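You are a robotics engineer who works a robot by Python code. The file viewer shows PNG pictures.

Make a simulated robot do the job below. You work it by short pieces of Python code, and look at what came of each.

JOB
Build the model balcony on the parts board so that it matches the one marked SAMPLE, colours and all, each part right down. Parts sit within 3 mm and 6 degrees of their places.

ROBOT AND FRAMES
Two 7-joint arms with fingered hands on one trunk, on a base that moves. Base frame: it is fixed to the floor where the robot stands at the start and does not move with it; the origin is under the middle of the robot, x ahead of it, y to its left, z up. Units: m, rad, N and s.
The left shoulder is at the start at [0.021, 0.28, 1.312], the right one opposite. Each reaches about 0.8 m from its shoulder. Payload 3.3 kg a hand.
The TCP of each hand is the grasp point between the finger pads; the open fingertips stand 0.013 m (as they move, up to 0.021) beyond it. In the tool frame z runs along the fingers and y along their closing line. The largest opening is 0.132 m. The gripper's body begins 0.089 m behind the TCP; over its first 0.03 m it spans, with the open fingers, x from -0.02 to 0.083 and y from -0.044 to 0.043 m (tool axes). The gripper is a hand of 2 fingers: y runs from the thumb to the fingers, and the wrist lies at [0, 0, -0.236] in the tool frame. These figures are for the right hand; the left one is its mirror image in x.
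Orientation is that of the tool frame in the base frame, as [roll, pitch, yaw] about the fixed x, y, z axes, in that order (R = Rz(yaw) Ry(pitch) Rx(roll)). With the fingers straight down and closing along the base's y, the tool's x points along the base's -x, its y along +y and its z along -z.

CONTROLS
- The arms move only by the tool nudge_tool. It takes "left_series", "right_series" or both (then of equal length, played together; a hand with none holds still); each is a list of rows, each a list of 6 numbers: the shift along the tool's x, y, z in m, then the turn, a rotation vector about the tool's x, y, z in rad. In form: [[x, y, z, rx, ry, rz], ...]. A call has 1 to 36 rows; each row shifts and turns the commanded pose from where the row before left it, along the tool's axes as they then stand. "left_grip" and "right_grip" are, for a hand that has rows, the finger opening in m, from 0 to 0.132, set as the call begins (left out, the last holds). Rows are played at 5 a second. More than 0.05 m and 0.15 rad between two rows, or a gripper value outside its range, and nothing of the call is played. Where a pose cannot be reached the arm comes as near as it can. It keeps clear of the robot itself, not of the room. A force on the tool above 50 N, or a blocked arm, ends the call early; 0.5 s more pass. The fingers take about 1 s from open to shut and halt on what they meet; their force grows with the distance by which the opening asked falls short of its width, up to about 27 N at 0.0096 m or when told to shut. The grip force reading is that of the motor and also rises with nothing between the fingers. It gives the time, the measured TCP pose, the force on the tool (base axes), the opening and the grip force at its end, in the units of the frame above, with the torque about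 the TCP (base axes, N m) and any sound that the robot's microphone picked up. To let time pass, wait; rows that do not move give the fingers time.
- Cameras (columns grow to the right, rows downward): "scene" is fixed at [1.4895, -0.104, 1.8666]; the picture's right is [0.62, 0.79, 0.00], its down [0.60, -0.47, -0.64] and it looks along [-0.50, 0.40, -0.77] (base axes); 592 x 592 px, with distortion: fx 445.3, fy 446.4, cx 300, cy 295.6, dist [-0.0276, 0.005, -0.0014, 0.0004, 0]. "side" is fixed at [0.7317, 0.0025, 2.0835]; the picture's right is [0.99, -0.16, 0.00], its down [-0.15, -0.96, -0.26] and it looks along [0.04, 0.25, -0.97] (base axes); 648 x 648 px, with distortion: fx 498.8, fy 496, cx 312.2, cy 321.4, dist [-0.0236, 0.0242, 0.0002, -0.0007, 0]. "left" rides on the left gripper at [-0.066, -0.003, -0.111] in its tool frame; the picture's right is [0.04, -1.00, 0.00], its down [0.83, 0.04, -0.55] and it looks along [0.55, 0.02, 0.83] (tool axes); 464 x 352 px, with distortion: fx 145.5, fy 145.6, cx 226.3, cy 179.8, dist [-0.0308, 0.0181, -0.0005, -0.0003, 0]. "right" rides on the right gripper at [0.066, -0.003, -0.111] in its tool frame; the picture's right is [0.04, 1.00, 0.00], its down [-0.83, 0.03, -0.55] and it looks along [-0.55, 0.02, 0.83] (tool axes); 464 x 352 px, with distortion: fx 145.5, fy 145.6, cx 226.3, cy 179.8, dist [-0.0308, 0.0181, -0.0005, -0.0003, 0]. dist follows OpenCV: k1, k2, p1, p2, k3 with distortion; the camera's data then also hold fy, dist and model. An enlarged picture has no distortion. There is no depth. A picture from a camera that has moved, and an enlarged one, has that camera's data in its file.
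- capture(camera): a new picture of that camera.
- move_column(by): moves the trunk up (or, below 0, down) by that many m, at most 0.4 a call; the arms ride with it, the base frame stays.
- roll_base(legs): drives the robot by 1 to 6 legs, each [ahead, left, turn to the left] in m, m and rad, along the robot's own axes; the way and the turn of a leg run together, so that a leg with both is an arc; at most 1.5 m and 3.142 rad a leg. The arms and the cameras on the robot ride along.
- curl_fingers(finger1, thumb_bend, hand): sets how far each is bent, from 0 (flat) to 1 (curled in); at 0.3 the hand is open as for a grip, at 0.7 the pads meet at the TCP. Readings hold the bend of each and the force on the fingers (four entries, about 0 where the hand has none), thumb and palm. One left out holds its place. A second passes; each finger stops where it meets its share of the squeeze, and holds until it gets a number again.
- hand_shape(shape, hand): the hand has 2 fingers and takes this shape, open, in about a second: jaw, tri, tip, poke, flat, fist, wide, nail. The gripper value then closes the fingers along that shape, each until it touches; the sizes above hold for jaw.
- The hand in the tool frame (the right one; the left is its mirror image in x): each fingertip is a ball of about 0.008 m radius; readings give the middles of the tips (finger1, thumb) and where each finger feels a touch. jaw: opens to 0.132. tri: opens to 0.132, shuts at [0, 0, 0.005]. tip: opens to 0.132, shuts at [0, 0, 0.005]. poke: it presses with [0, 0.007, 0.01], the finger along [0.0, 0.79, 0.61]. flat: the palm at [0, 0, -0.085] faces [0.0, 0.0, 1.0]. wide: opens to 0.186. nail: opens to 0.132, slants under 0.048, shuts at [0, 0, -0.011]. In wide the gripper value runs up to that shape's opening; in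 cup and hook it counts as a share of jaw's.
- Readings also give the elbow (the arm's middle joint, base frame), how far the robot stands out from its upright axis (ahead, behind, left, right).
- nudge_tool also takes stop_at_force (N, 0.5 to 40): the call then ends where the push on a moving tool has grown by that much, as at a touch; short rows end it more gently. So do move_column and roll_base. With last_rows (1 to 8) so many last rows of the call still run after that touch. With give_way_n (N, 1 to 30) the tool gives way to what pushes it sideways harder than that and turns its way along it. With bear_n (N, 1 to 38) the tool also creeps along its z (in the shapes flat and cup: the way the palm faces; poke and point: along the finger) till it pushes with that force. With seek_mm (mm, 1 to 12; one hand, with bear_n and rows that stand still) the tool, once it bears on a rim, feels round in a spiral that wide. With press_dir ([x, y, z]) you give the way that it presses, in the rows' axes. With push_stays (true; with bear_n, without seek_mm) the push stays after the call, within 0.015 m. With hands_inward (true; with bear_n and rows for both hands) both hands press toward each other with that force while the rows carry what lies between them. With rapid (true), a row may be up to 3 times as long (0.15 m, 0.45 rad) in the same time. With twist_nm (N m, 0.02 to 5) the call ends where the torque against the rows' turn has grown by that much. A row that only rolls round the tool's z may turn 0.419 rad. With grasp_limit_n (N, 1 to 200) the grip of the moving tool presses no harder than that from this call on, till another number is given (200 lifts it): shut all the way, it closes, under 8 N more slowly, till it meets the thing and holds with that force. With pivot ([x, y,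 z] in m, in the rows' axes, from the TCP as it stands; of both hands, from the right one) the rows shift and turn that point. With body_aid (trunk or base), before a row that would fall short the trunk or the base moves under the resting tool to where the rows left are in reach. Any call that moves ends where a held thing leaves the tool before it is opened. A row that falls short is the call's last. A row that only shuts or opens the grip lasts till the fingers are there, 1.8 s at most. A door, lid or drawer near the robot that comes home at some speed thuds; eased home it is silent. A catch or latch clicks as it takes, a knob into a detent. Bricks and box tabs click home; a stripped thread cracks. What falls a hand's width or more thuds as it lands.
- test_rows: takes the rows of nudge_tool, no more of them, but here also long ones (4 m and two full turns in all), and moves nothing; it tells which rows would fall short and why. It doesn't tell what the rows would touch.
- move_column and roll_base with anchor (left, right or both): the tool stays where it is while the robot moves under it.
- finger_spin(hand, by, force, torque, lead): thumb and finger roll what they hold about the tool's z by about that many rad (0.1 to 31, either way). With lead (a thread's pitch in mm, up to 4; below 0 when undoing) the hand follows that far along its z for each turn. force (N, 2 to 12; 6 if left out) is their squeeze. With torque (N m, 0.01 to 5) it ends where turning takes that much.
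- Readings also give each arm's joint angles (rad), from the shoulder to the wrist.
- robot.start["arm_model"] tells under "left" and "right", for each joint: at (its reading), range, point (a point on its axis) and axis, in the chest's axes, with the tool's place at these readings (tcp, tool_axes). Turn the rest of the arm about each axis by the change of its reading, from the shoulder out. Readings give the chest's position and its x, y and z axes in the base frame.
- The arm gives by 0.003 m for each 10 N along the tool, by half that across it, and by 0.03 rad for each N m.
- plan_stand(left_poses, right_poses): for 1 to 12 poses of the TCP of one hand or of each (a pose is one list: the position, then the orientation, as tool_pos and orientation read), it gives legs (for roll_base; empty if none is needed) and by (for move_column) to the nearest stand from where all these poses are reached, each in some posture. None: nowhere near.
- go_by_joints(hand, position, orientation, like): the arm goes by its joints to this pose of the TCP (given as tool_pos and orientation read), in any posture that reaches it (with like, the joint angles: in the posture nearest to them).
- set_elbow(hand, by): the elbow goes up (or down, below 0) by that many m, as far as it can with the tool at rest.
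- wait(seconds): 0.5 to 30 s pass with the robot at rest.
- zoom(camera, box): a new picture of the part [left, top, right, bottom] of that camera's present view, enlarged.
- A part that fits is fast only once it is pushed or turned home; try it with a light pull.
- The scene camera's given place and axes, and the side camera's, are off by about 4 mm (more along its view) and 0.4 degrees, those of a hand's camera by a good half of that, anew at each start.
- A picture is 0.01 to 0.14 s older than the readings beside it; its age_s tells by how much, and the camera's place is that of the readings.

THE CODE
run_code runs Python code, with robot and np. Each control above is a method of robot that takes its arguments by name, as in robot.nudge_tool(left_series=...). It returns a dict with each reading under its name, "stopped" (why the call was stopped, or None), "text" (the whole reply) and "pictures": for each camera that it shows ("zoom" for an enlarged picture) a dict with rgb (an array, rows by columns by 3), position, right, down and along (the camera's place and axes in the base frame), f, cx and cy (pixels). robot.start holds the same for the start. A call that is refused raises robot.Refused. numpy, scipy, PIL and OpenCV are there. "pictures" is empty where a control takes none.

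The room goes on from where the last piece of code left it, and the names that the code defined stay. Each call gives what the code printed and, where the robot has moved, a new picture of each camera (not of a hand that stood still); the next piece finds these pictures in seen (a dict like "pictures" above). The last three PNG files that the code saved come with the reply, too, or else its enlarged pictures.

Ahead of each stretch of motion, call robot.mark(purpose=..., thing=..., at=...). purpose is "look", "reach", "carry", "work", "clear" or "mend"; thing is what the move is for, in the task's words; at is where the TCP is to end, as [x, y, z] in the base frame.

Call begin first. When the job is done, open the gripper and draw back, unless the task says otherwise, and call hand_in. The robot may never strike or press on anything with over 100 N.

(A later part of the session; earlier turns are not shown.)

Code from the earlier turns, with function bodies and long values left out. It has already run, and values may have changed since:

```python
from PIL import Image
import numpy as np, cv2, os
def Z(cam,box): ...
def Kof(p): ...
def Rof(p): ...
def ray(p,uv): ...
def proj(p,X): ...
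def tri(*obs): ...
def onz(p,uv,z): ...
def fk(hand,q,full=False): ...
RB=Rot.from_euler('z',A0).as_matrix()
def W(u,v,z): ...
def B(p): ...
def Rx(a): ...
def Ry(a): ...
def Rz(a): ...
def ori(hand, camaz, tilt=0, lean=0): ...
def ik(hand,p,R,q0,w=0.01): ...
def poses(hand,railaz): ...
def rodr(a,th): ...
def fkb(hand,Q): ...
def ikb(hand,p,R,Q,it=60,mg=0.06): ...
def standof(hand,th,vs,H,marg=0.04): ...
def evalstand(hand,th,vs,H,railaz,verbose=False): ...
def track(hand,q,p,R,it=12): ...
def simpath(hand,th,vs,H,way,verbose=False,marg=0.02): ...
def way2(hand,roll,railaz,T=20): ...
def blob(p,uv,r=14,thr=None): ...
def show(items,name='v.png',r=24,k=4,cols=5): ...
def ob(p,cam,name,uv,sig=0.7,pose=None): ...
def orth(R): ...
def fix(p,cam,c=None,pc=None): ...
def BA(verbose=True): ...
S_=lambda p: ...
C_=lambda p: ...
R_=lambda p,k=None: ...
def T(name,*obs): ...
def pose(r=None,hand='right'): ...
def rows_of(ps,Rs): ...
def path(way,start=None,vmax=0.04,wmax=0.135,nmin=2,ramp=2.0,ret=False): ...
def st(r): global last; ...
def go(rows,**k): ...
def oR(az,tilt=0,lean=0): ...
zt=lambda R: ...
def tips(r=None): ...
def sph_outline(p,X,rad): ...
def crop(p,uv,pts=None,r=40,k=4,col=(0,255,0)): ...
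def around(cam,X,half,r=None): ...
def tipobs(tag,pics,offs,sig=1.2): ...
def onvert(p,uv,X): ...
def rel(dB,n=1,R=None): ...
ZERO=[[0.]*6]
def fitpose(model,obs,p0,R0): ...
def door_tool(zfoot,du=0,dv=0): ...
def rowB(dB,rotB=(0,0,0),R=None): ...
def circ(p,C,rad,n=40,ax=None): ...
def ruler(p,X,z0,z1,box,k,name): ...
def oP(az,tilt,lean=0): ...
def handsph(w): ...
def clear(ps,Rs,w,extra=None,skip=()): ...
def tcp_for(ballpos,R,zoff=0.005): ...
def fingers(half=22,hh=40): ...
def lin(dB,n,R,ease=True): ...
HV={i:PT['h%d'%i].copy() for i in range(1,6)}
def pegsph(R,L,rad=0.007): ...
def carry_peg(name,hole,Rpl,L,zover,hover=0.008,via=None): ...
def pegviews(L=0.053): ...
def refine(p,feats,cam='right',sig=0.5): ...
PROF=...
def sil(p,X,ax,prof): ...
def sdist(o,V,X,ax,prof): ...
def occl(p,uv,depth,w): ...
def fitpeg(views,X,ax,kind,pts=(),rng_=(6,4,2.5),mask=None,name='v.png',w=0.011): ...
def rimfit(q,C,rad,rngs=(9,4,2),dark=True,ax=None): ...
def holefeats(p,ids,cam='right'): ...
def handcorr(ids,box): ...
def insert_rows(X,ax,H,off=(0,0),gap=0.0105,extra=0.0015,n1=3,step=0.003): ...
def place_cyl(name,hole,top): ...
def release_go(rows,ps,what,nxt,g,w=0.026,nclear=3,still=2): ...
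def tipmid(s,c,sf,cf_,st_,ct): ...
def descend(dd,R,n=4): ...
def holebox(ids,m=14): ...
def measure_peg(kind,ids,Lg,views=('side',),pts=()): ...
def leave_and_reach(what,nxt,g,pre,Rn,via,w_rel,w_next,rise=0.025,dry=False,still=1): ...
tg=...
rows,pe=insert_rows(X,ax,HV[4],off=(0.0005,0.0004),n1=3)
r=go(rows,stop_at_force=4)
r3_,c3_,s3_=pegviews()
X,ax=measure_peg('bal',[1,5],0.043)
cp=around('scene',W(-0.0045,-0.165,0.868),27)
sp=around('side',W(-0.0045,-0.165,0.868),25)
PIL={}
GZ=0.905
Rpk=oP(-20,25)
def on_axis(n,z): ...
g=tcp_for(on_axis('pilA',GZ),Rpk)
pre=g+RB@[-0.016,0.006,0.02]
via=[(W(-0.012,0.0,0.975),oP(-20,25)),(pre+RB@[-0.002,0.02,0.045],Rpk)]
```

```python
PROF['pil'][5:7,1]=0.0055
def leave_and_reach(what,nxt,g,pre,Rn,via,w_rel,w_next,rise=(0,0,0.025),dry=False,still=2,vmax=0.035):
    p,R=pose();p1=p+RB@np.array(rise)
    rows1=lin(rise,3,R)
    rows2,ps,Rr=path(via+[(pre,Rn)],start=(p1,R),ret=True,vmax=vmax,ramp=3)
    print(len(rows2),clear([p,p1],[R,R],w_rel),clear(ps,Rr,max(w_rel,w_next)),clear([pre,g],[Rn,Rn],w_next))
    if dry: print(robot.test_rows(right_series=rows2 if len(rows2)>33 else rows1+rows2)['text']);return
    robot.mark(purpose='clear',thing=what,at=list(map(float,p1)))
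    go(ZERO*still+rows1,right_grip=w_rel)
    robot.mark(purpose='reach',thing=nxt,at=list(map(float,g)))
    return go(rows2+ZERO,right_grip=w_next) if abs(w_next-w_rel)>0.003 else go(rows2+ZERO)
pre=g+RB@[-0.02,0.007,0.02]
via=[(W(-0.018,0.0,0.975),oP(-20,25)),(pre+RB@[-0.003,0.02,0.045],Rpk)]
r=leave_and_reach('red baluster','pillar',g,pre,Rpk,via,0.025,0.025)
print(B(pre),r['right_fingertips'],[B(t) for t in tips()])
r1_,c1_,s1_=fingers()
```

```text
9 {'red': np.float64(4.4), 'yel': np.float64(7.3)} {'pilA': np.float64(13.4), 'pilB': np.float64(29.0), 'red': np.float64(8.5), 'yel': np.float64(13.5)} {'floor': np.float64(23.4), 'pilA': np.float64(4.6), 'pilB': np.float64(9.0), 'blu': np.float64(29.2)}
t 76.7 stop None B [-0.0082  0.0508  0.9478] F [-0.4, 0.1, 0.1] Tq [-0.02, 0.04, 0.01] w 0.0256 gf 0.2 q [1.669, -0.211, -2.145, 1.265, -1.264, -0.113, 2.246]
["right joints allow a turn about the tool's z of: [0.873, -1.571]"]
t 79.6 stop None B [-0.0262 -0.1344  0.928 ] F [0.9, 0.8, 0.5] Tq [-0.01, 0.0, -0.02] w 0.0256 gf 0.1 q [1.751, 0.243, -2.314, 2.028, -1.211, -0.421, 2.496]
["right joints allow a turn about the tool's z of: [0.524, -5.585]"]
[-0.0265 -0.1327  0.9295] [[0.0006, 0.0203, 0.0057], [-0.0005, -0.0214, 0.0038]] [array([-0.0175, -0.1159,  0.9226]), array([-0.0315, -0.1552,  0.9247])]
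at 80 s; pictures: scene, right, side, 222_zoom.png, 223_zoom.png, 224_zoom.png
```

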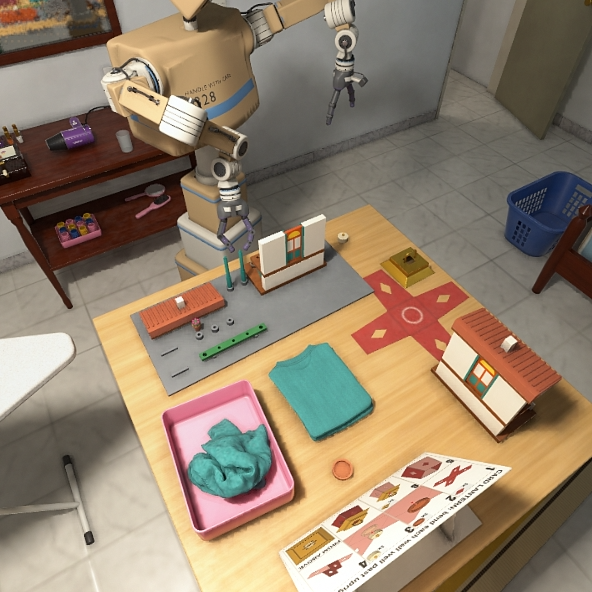

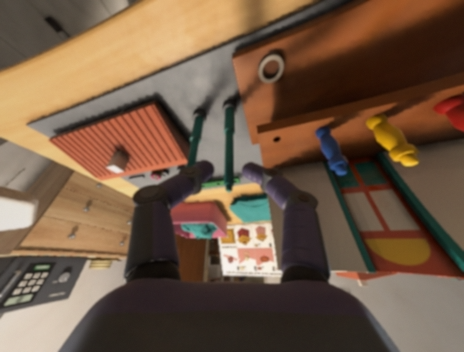

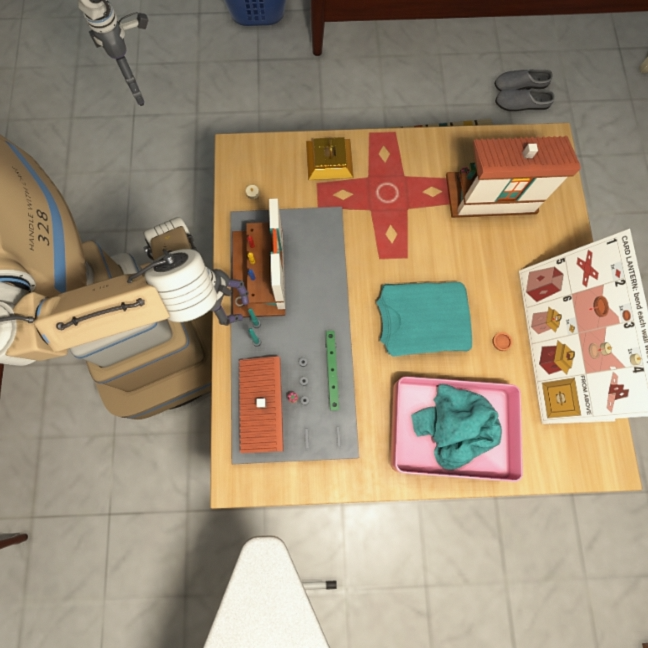

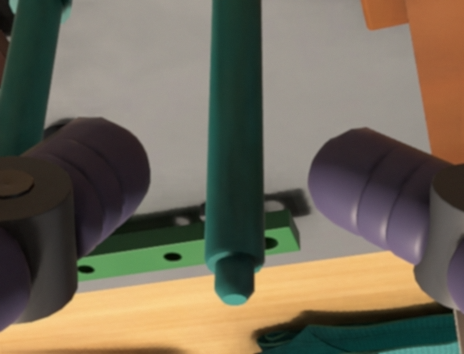

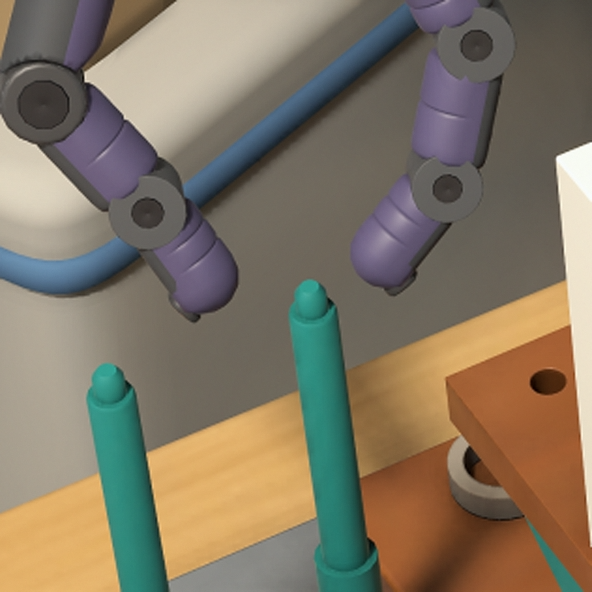

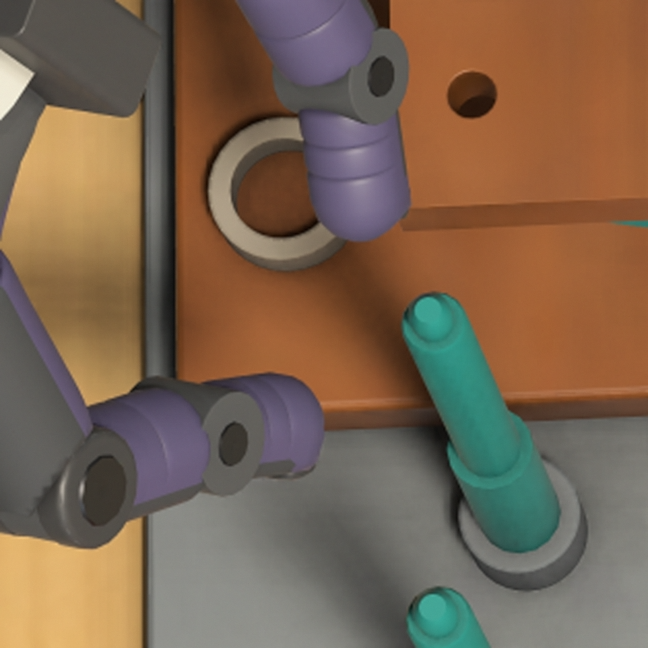

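```python
m=tipmid(s1_,c1_,(361,193),(384,255),(274,423),(203,278))
dd=B(on_axis('pilA',GZ))-m;print(dd)
r=go(lin(dd,4,Rpk)+ZERO)
r2_,c2_,s2_=fingers()
```

```text
finger [-0.0167 -0.1163  0.9234] [0.0002, 0.0002]
thumb [-0.0314 -0.1549  0.9235] [0.0001, 0.0001]
mid [-0.0241 -0.1356  0.9235] read [-0.0245 -0.1356  0.9237]
[ 0.0195 -0.0049 -0.0185]
t 80.9 stop None B [-0.0072 -0.1397  0.9091] F [-0.6, 0.3, 1.0] Tq [0.02, -0.04, 0.0] w 0.0256 gf 0.0 q [1.672, 0.305, -2.286, 1.92, -1.196, -0.463, 2.353]
["right joints allow a turn about the tool's z of: [0.698, -5.411]"]
at 81 s; pictures: scene, right, side, 228_zoom.png, 229_zoom.png, 230_zoom.png
```

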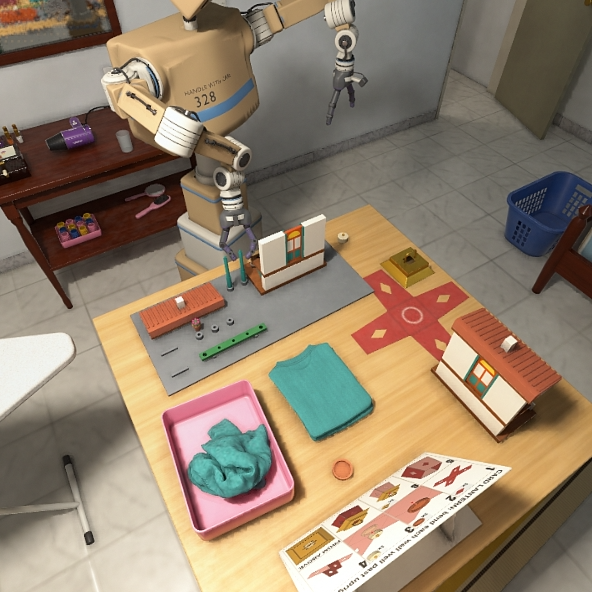

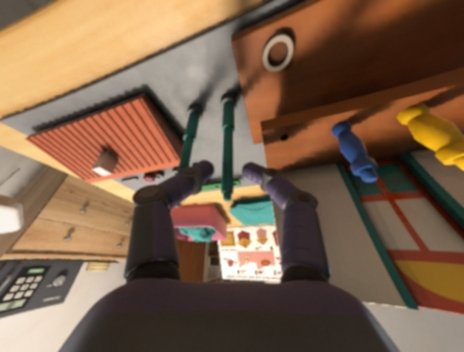

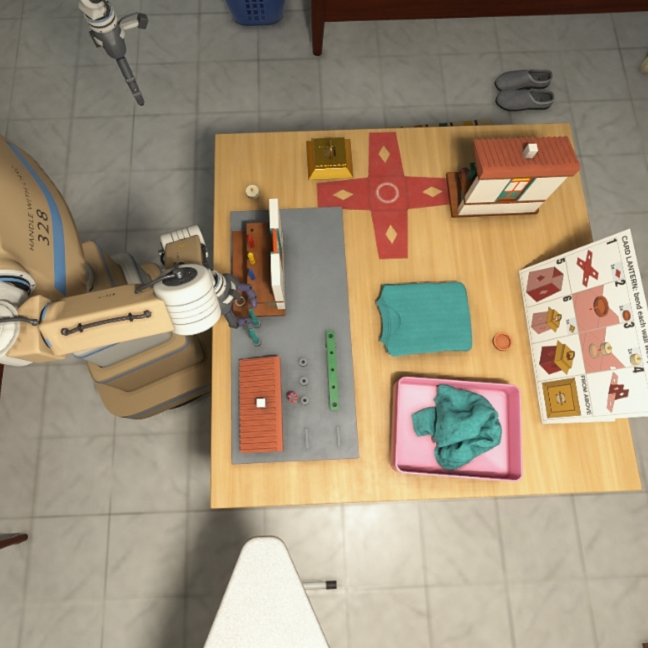

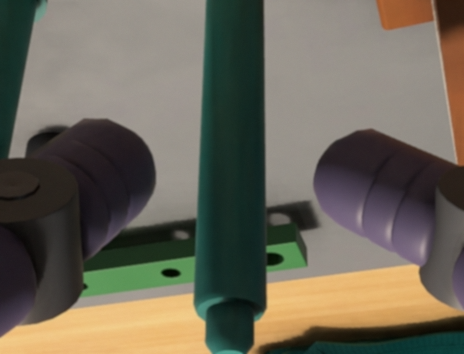

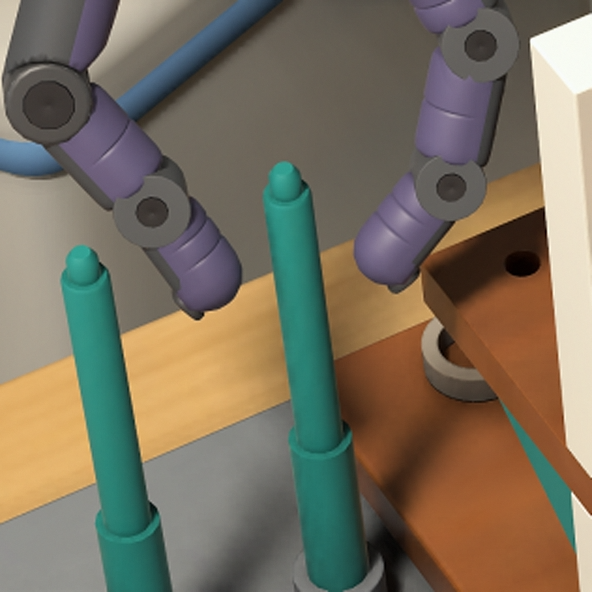

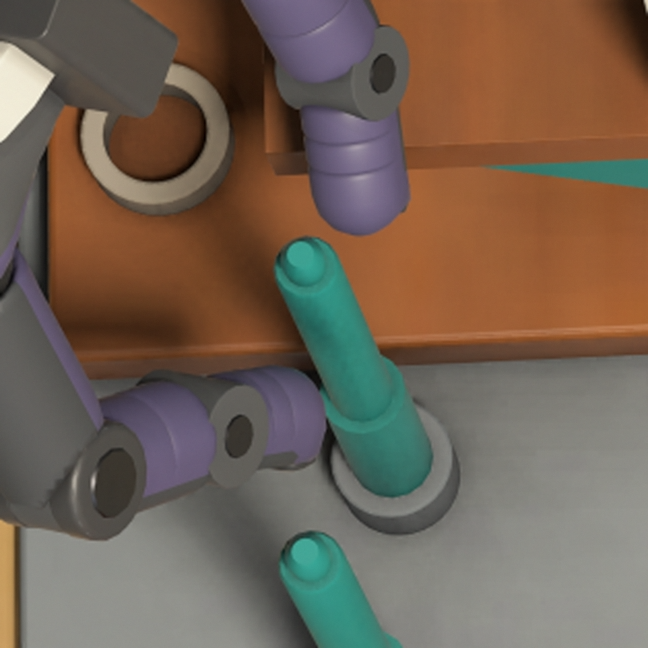

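```python
m=tipmid(s2_,c2_,(361,187),(388,253),(276,416),(207,275))
dd=B(on_axis('pilA',m[2]))-m;print(dd)
assert np.abs(dd).max()<0.003
if np.abs(dd).max()>0.0008: r=go(lin(dd,1,Rpk))
r=go(ZERO,right_grip=0.0,grasp_limit_n=15)
print(r['right_fingertips'],r['right_finger forces'])
r2_,c2_,s2_=fingers()
LG=m[2]-0.802;L=LG+0.008
R5=oP(-8,25)
rows,tg,ps=carry_peg('pilA',5,R5,L,0,hover=0.006,via=[(W(-0.016,-0.128,1.0),Rpk),(W(-0.028,-0.05,1.045),oP(-16,25)),(W(-0.022,0.06,1.05),R5),(W(-0.007,0.094,1.025),R5)])
print(np.array([B(x) for x in ps]));print(robot.test_rows(right_series=rows)['text'])
```

```text
finger [ 0.0022 -0.1203  0.9045] [0.0003, 0.0003]
thumb [-0.0126 -0.1591  0.9051] [0.0002, 0.0002]
mid [-0.0052 -0.1397  0.9048] read [-0.0055 -0.1409  0.9048]
[ 0.0007 -0.0008  0.    ]
t 82.2 stop None B [-0.0072 -0.1395  0.9093] F [0.2, 0.0, 0.5] Tq [0.0, -0.01, -0.05] w 0.0073 gf 14.9 q [1.674, 0.305, -2.286, 1.92, -1.196, -0.463, 2.353]
["right joints allow a turn about the tool's z of: [0.698, -5.411]"]
[[0.0008, 0.0103, 0.005], [-0.0003, -0.0118, 0.0037]] [11.0, 0.0, 0.1, 0.1, 11.1, 0.0]
13 {'floor': np.float64(6.0), 'base': np.float64(13.3), 'board': np.float64(3.0), 'pilB': np.float64(12.7), 'red': np.float64(6.2), 'yel': np.float64(11.1), 'blu': np.float64(10.0)}
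[[-0.0072 -0.1395  0.9093]
 [-0.0072 -0.1395  0.9186]
 [-0.0072 -0.1395  0.9396]
 [-0.0094 -0.1376  0.972 ]
 [-0.0166 -0.1256  1.0038]
 [-0.0214 -0.0997  1.0265]
 [-0.0258 -0.0683  1.0411]
 [-0.0292 -0.034   1.0463]
 [-0.0289  0.0009  1.0484]
 [-0.0258  0.0358  1.0497]
 [-0.019   0.0697  1.0479]
 [-0.0077  0.0929  1.0289]
 [-0.0062  0.095   1.0082]
 [-0.0061  0.0951  0.9988]]
every row is in reach
right fingertips at the last pose, as now bent (base frame): [[0.662, 0.594, 0.994], [0.656, 0.573, 0.995]]
at 82 s; pictures: scene, right, side, 234_zoom.png, 235_zoom.png, 236_zoom.png
```

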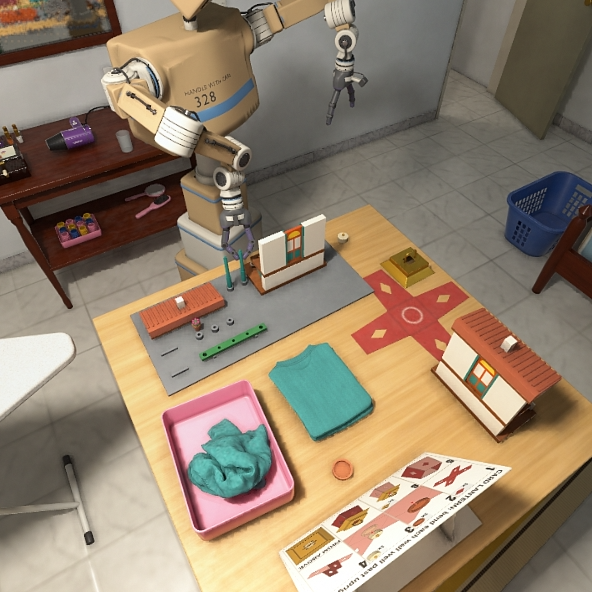

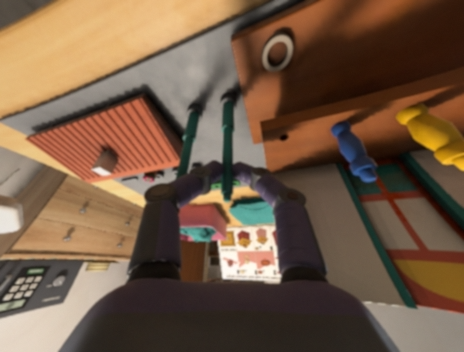

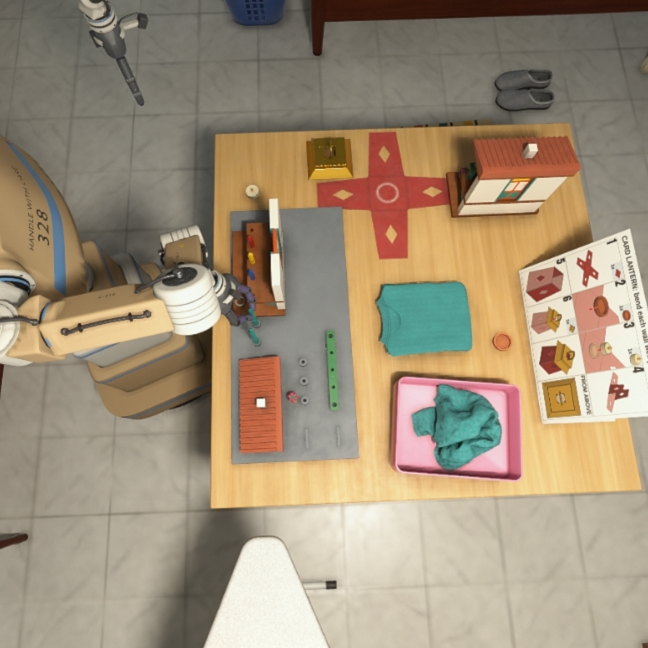

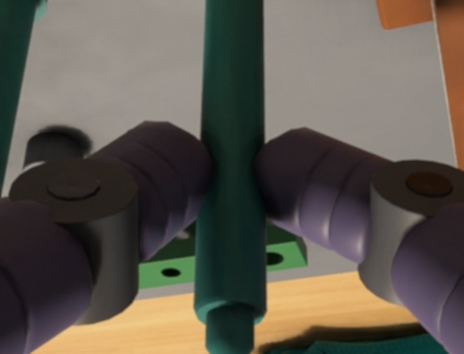

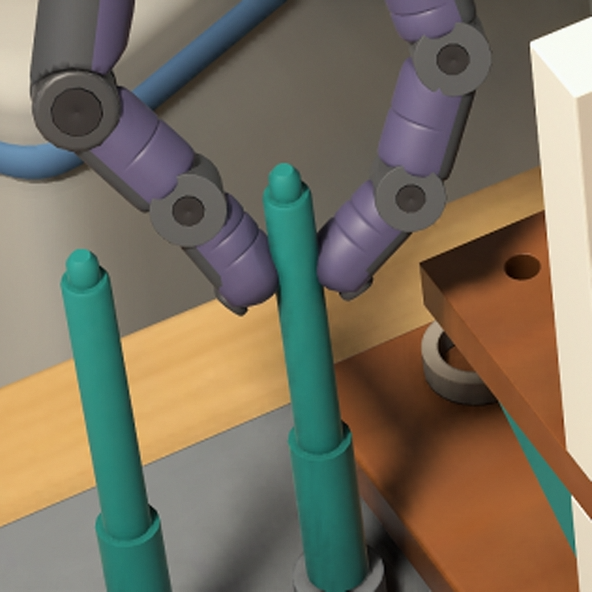

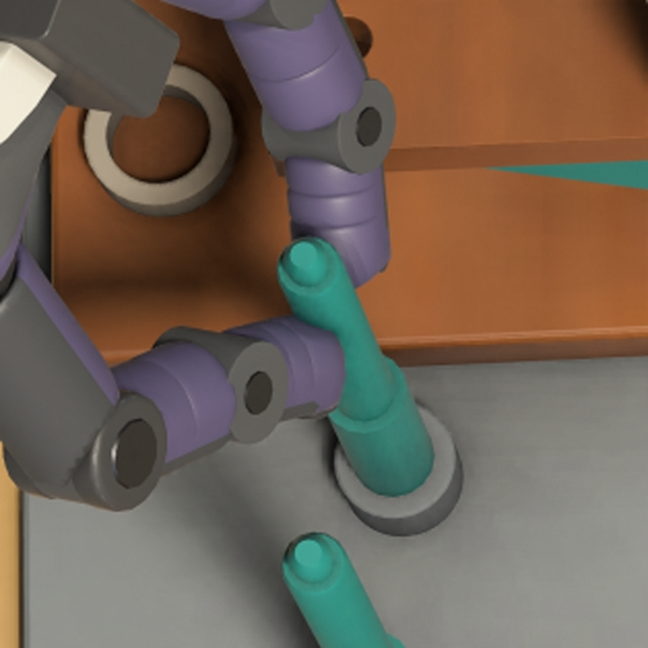

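```python
rows,tg,ps=carry_peg('pilA',5,R5,L,0,hover=0.007,via=[(W(-0.014,-0.133,1.01),Rpk),(W(-0.026,-0.06,1.062),oP(-16,25)),(W(-0.022,0.06,1.068),R5),(W(-0.007,0.095,1.035),R5)])
t=robot.test_rows(right_series=rows)['text'];assert t.startswith('every'),t
robot.mark(purpose='carry',thing='pillar',at=list(map(float,tg-[0,0,0.015])))
r=go(rows+ZERO)
print(r['right_fingertips'],r['right_finger forces'],B(tg))
r3_,c3_,s3_=pegviews(L)
Image.fromarray(np.hstack([cv2.resize(r3_['rgb'],(854,648)),s3_['rgb']])).save('w.png');Image.fromarray(c3_['rgb']).save('c.png')
```

```text
14 {'floor': np.float64(7.0), 'base': np.float64(13.3), 'board': np.float64(3.0), 'pilB': np.float64(12.7), 'red': np.float64(19.2), 'yel': np.float64(23.1), 'blu': np.float64(20.5)}
t 86.4 stop None B [-0.0064  0.0933  0.9992] F [0.5, 0.3, 0.0] Tq [0.01, 0.02, 0.02] w 0.0055 gf 6.4 q [1.838, -0.311, -2.185, 1.216, -1.197, 0.073, 2.051]
["right joints allow a turn about the tool's z of: [1.047, -0.175]"]
[[0.0008, 0.0103, 0.005], [0.0, -0.0128, 0.0049]] [6.2, 0.0, 0.1, 0.0, 5.8, 0.0] [-0.0061  0.0951  0.9998]
at 86 s; pictures: scene, right, side, w.png, c.png
```

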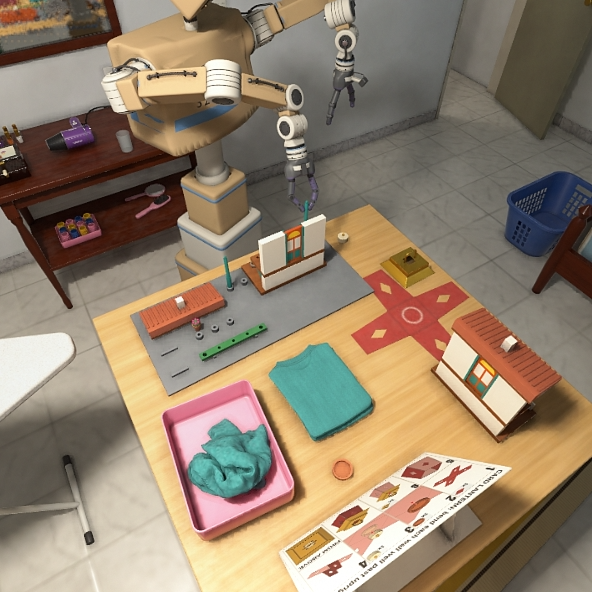

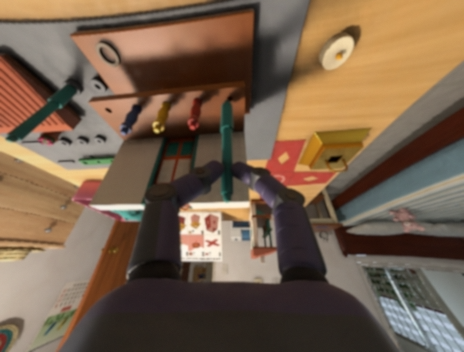

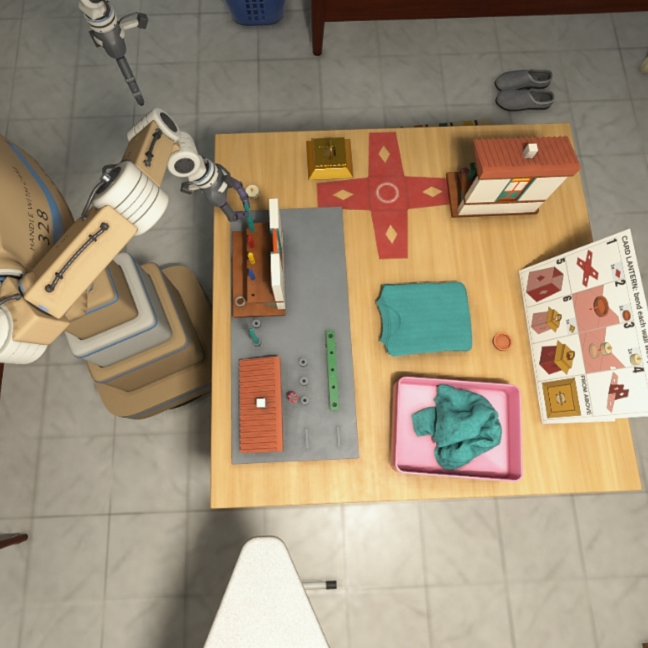

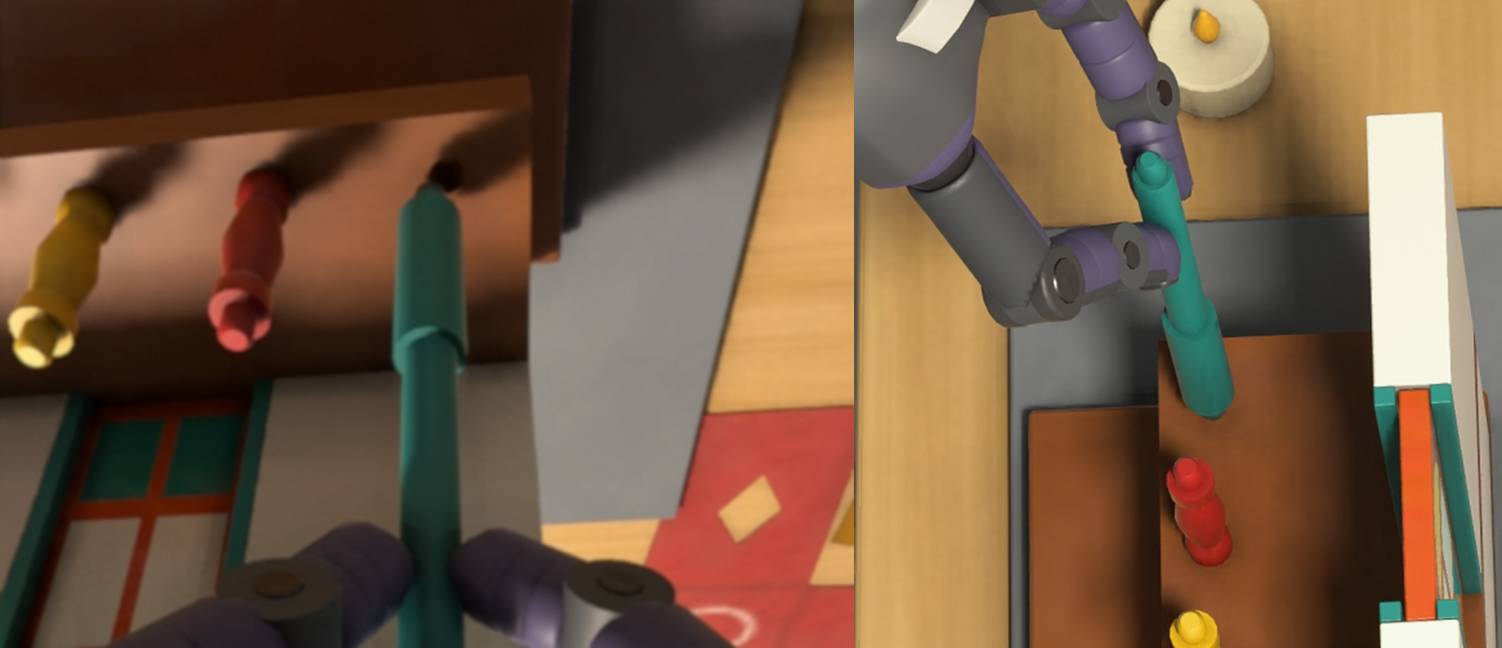

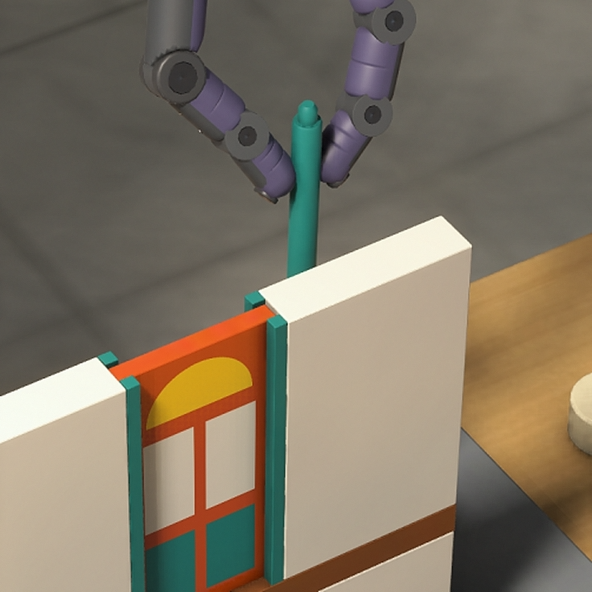

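```python
r3_=Z('right',[152,88,302,202])
pc=handcorr([1,5],holebox([1,5]));h=fix(r3_,'right',pc=pc)
m=np.mean(tips(),0)
X,ax=fitpeg([h,S_(s3_),C_(c3_)],m-[0,0,LG],np.array([0,0,1.]),'pil',rng_=(12,8,5,3,2.5),mask=[None,None,lambda c:c[:,1]<262],w=0.007);print(B(HV[5]))
print(rimfit(h,HV[5],0.0041),proj(h,HV[5]))
```

```text
pose corr [-0.0004  0.0001 -0.0011 -0.0002  0.0008 -0.0005] res [-0.1 -0.1  0.1  0.1]
median res mm 0.23371582106674343 shoulder [-0.0016  0.0906  0.8913] axis [0.0042 0.0155 0.9999] tip [-0.0016  0.0905  0.8833]
[-0.004   0.0948  0.8773]
(array([240.7328,  34.307 ]), np.float64(-0.40975175099875416)) [[240.4645  34.5169]]
at 86 s; pictures: h.png, v.png
```

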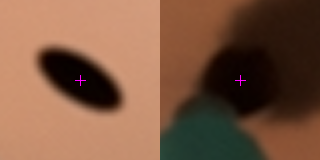

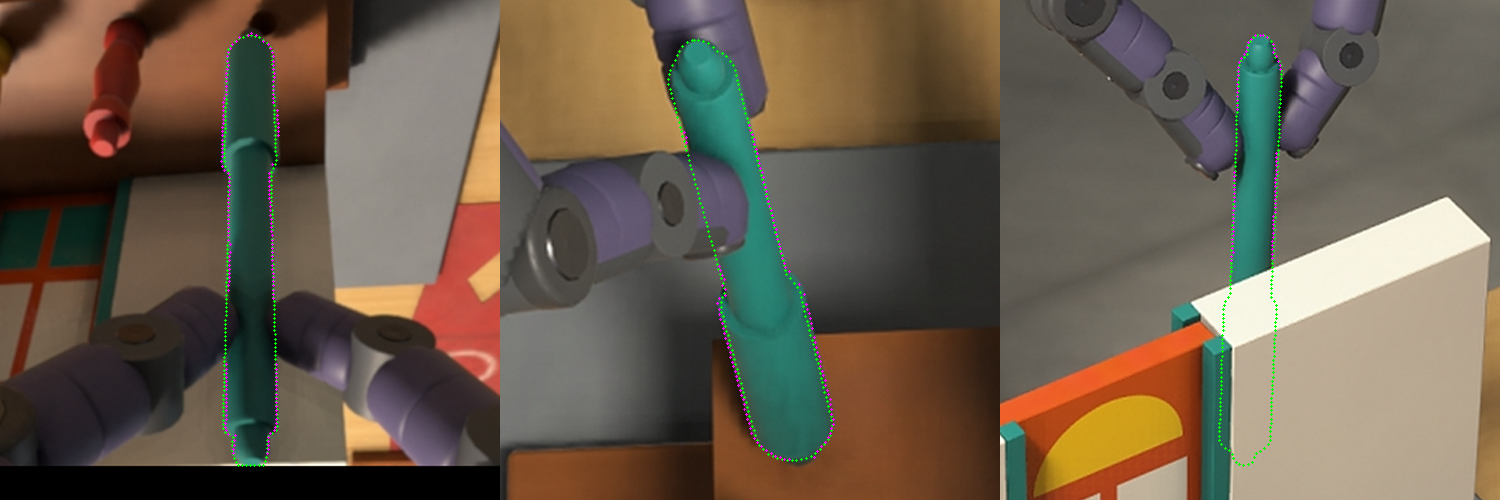

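```python
rows,pe=insert_rows(X,ax,HV[5],off=(0.0005,0.0004),n1=3,gap=0.009)
robot.mark(purpose='work',thing='pillar',at=list(map(float,pe)))
r=go(rows[:3]+ZERO)
def measure_pillar(ids,X0,scmask):
    global r3_,c3_,s3_
    _,c3_,s3_=pegviews(L);r3_=Z('right',[160,84,296,204])
    pc=handcorr(ids,holebox(ids));h=fix(r3_,'right',pc=pc)
    return fitpeg([h,S_(s3_),C_(c3_)],X0,np.array([0,0,1.]),'pil',rng_=(8,5,3,2.5),mask=[None,None,scmask(C_(c3_))],w=0.007)
abovewall=lambda q:(lambda c:c[:,1]<proj(q,W(0.0535,0.06,1.006))[0][1]-20)
X,ax=measure_pillar([1,5],HV[5]+[0,0,0.011],abovewall);print(B(HV[5]))
```

```text
end [-0.0088  0.0962  0.9837]
t 87.3 stop None B [-0.009   0.0979  0.9963] F [0.2, 0.3, -0.1] Tq [0.02, 0.0, -0.02] w 0.0055 gf 7.0 q [1.833, -0.307, -2.178, 1.223, -1.189, 0.056, 2.063]
["right joints allow a turn about the tool's z of: [1.047, -0.175]"]
pose corr [-0.0011  0.0005 -0.0002  0.0002 -0.0001  0.0014] res [-0.   0.2 -0.  -0.2]
median res mm 0.2307886118015001 shoulder [-0.0032  0.0962  0.8889] axis [ 0.0034 -0.0002  1.    ] tip [-0.0032  0.0962  0.8809]
[-0.004   0.0948  0.8773]
at 87 s; pictures: scene, right, side, h.png, v.png
```

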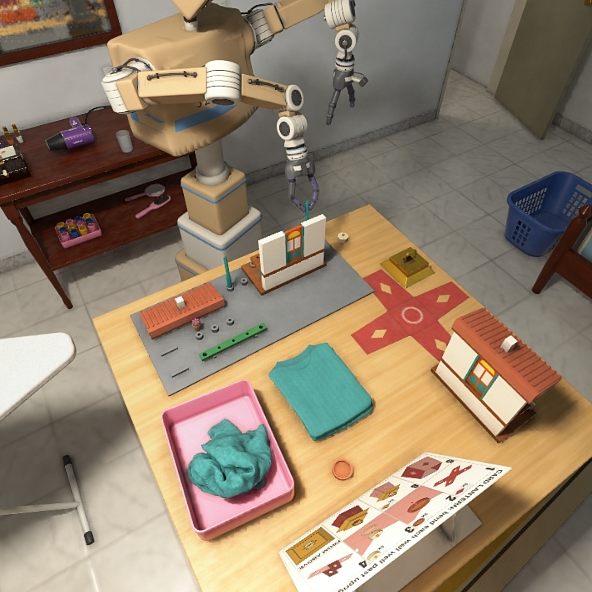

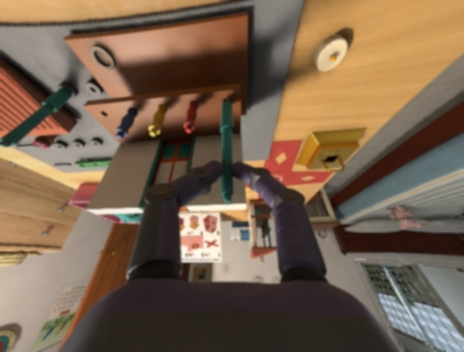

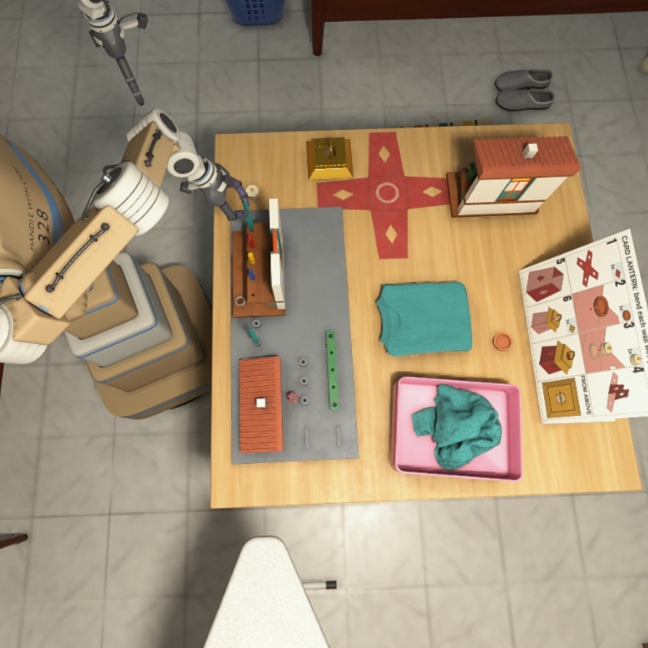

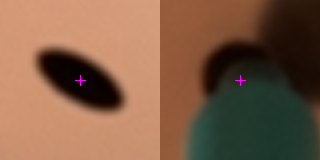

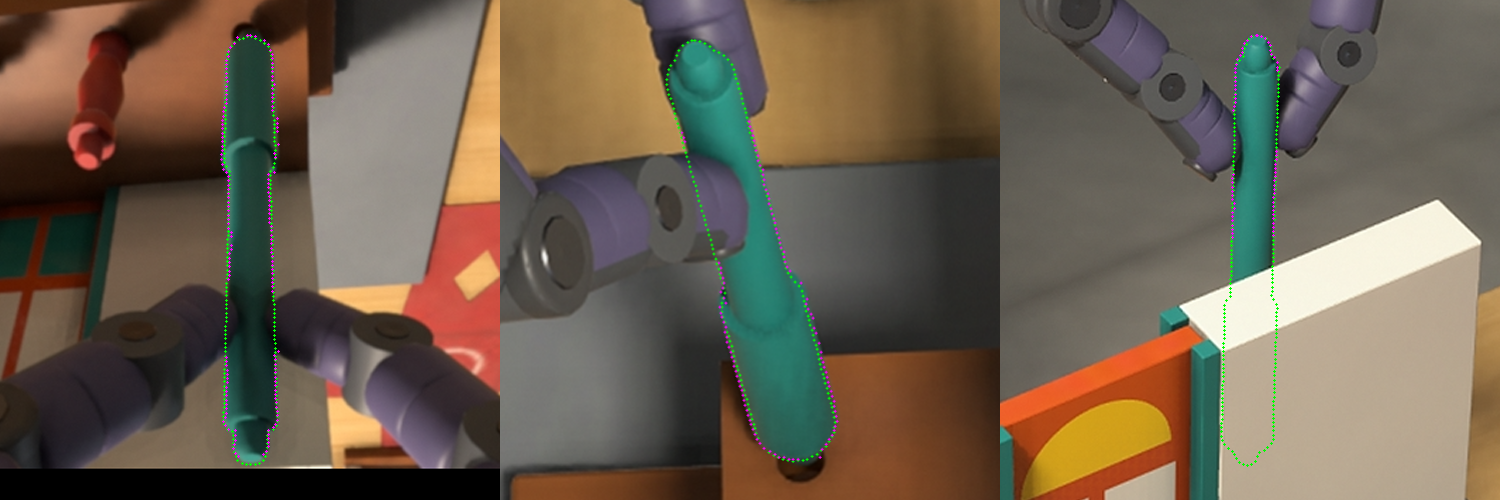

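```python
R=pose()[1]
rows=lin([-0.0003,-0.0011,-0.0005],1,R)+lin([0,0,-0.0126],5,R,False)
r=go(rows,stop_at_force=3)
print(r['right_fingertips'],r['right_finger forces'])
_,c3_,s3_=pegviews(L)
X,ax=fitpeg([S_(s3_),C_(c3_)],HV[5]+[0,0,0.002],np.array([0,0,1.]),'pil',rng_=(10,6,3,2.5),mask=[None,abovewall(C_(c3_))],w=0.007)
r3_=Z('right',[190,80,270,140]);Image.fromarray(r3_['rgb']).save('w.png')
```

```text
t 89.4 stop None B [-0.008   0.0984  0.9844] F [0.7, -0.5, 0.6] Tq [0.0, 0.0, 0.02] w 0.0055 gf 7.2 q [1.791, -0.304, -2.168, 1.199, -1.199, 0.021, 2.044]
["right joints allow a turn about the tool's z of: [1.047, -0.349]"]
[[0.0008, 0.0103, 0.005], [-0.0002, -0.0115, 0.0044]] [6.3, 0.1, 0.0, 0.1, 5.9, 0.0]
median res mm 0.1755893381440376 shoulder [-0.0032  0.0954  0.8768] axis [ 0.0112 -0.0017  0.9999] tip [-0.0033  0.0954  0.8688]
at 89 s; pictures: scene, right, side, v.png, w.png
```

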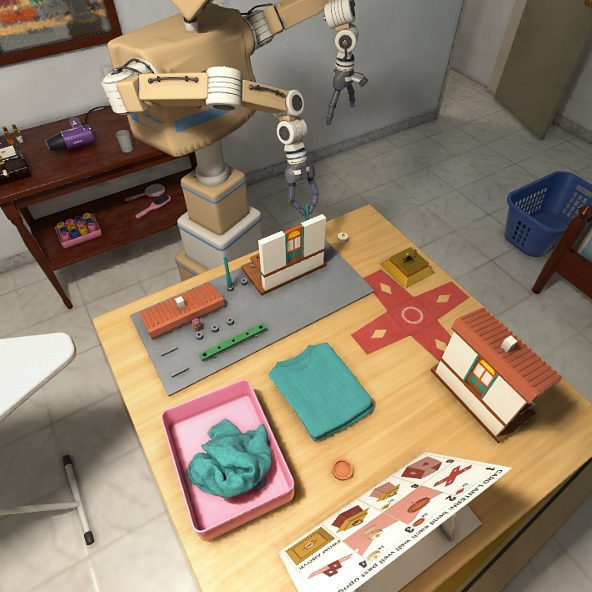

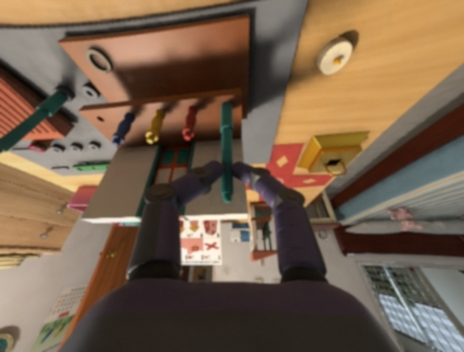

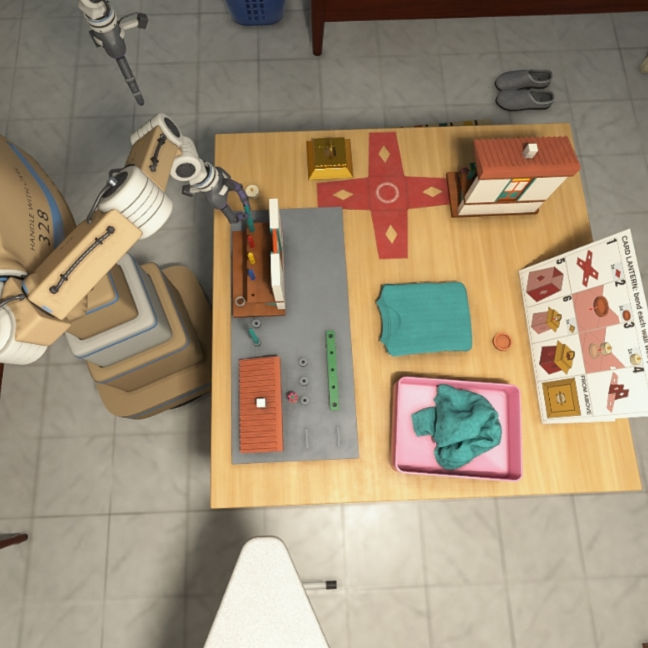

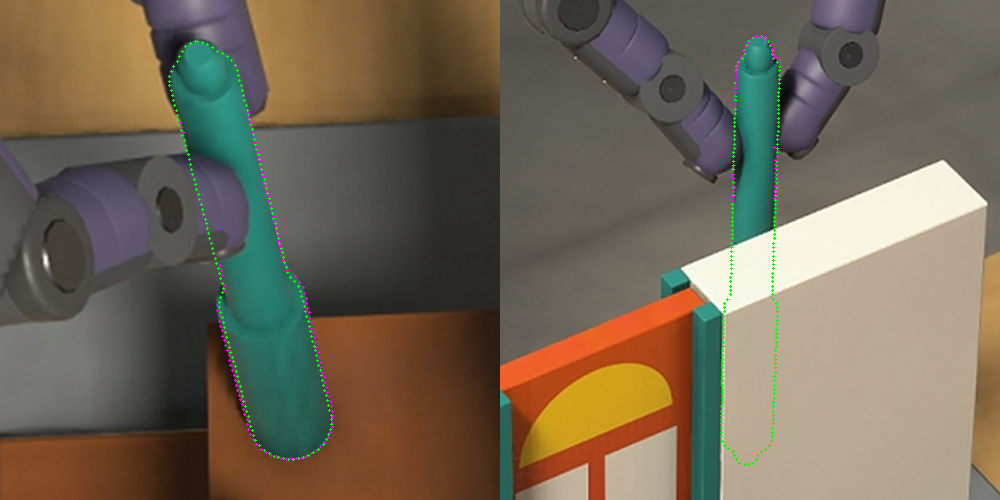

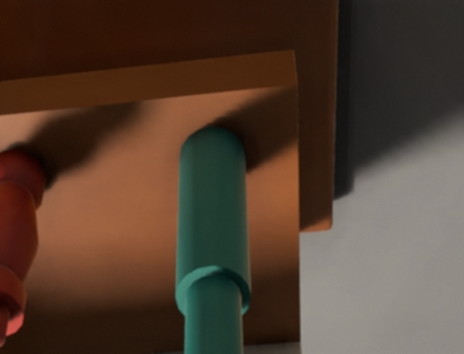

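```python
place_cyl('pilA',5,1.012)
Rpk=oP(-15,25)
g=tcp_for(on_axis('pilB',GZ),Rpk);pre=g+RB@[-0.02,0.005,0.02]
via=[(W(-0.04,0.0,0.99),oP(-12,25)),(pre+RB@[-0.005,0.025,0.035],Rpk)]
leave_and_reach('pillar','pillar',g,pre,Rpk,via,0.026,0.026,rise=(-0.026,0.003,0.012),dry=True)
r=leave_and_reach('first pillar','second pillar',g,pre,Rpk,via,0.026,0.026,rise=(-0.026,0.003,0.012))
print(B(pre),r['right_fingertips'],[B(t) for t in tips()])
r1_,c1_,s1_=fingers()
```

```text
12 {'pilA': np.float64(2.5)} {'pilA': np.float64(11.6), 'pilB': np.float64(13.1)} {'pilB': np.float64(5.2)}
every row is in reach
right fingertips at the last pose, as now bent (base frame): [[0.611, 0.317, 0.925], [0.603, 0.296, 0.926]]
12 {'pilA': np.float64(2.5)} {'pilA': np.float64(11.6), 'pilB': np.float64(13.1)} {'pilB': np.float64(5.2)}
t 92.1 stop None B [-0.0344  0.1008  0.9957] F [-0.5, 0.1, 0.2] Tq [-0.02, -0.01, 0.03] w 0.0247 gf 0.1 q [1.824, -0.316, -2.107, 1.29, -1.258, 0.007, 2.128]
["right joints allow a turn about the tool's z of: [0.873, 0.0]"]
t 95.9 stop None B [-0.0274 -0.1852  0.9268] F [0.4, 0.5, 0.1] Tq [-0.02, -0.01, -0.02] w 0.0247 gf 0.0 q [1.744, 0.449, -2.351, 2.168, -1.197, -0.585, 2.342]
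["right joints allow a turn about the tool's z of: [0.698, -5.236]"]
[-0.0264 -0.1848  0.9295] [[0.0, 0.022, 0.006], [0.0, -0.0206, 0.0051]] [array([-0.0193, -0.1646,  0.9214]), array([-0.0306, -0.2057,  0.9222])]
at 96 s; pictures: scene, right, side, 269_zoom.png, 270_zoom.png, 271_zoom.png
```

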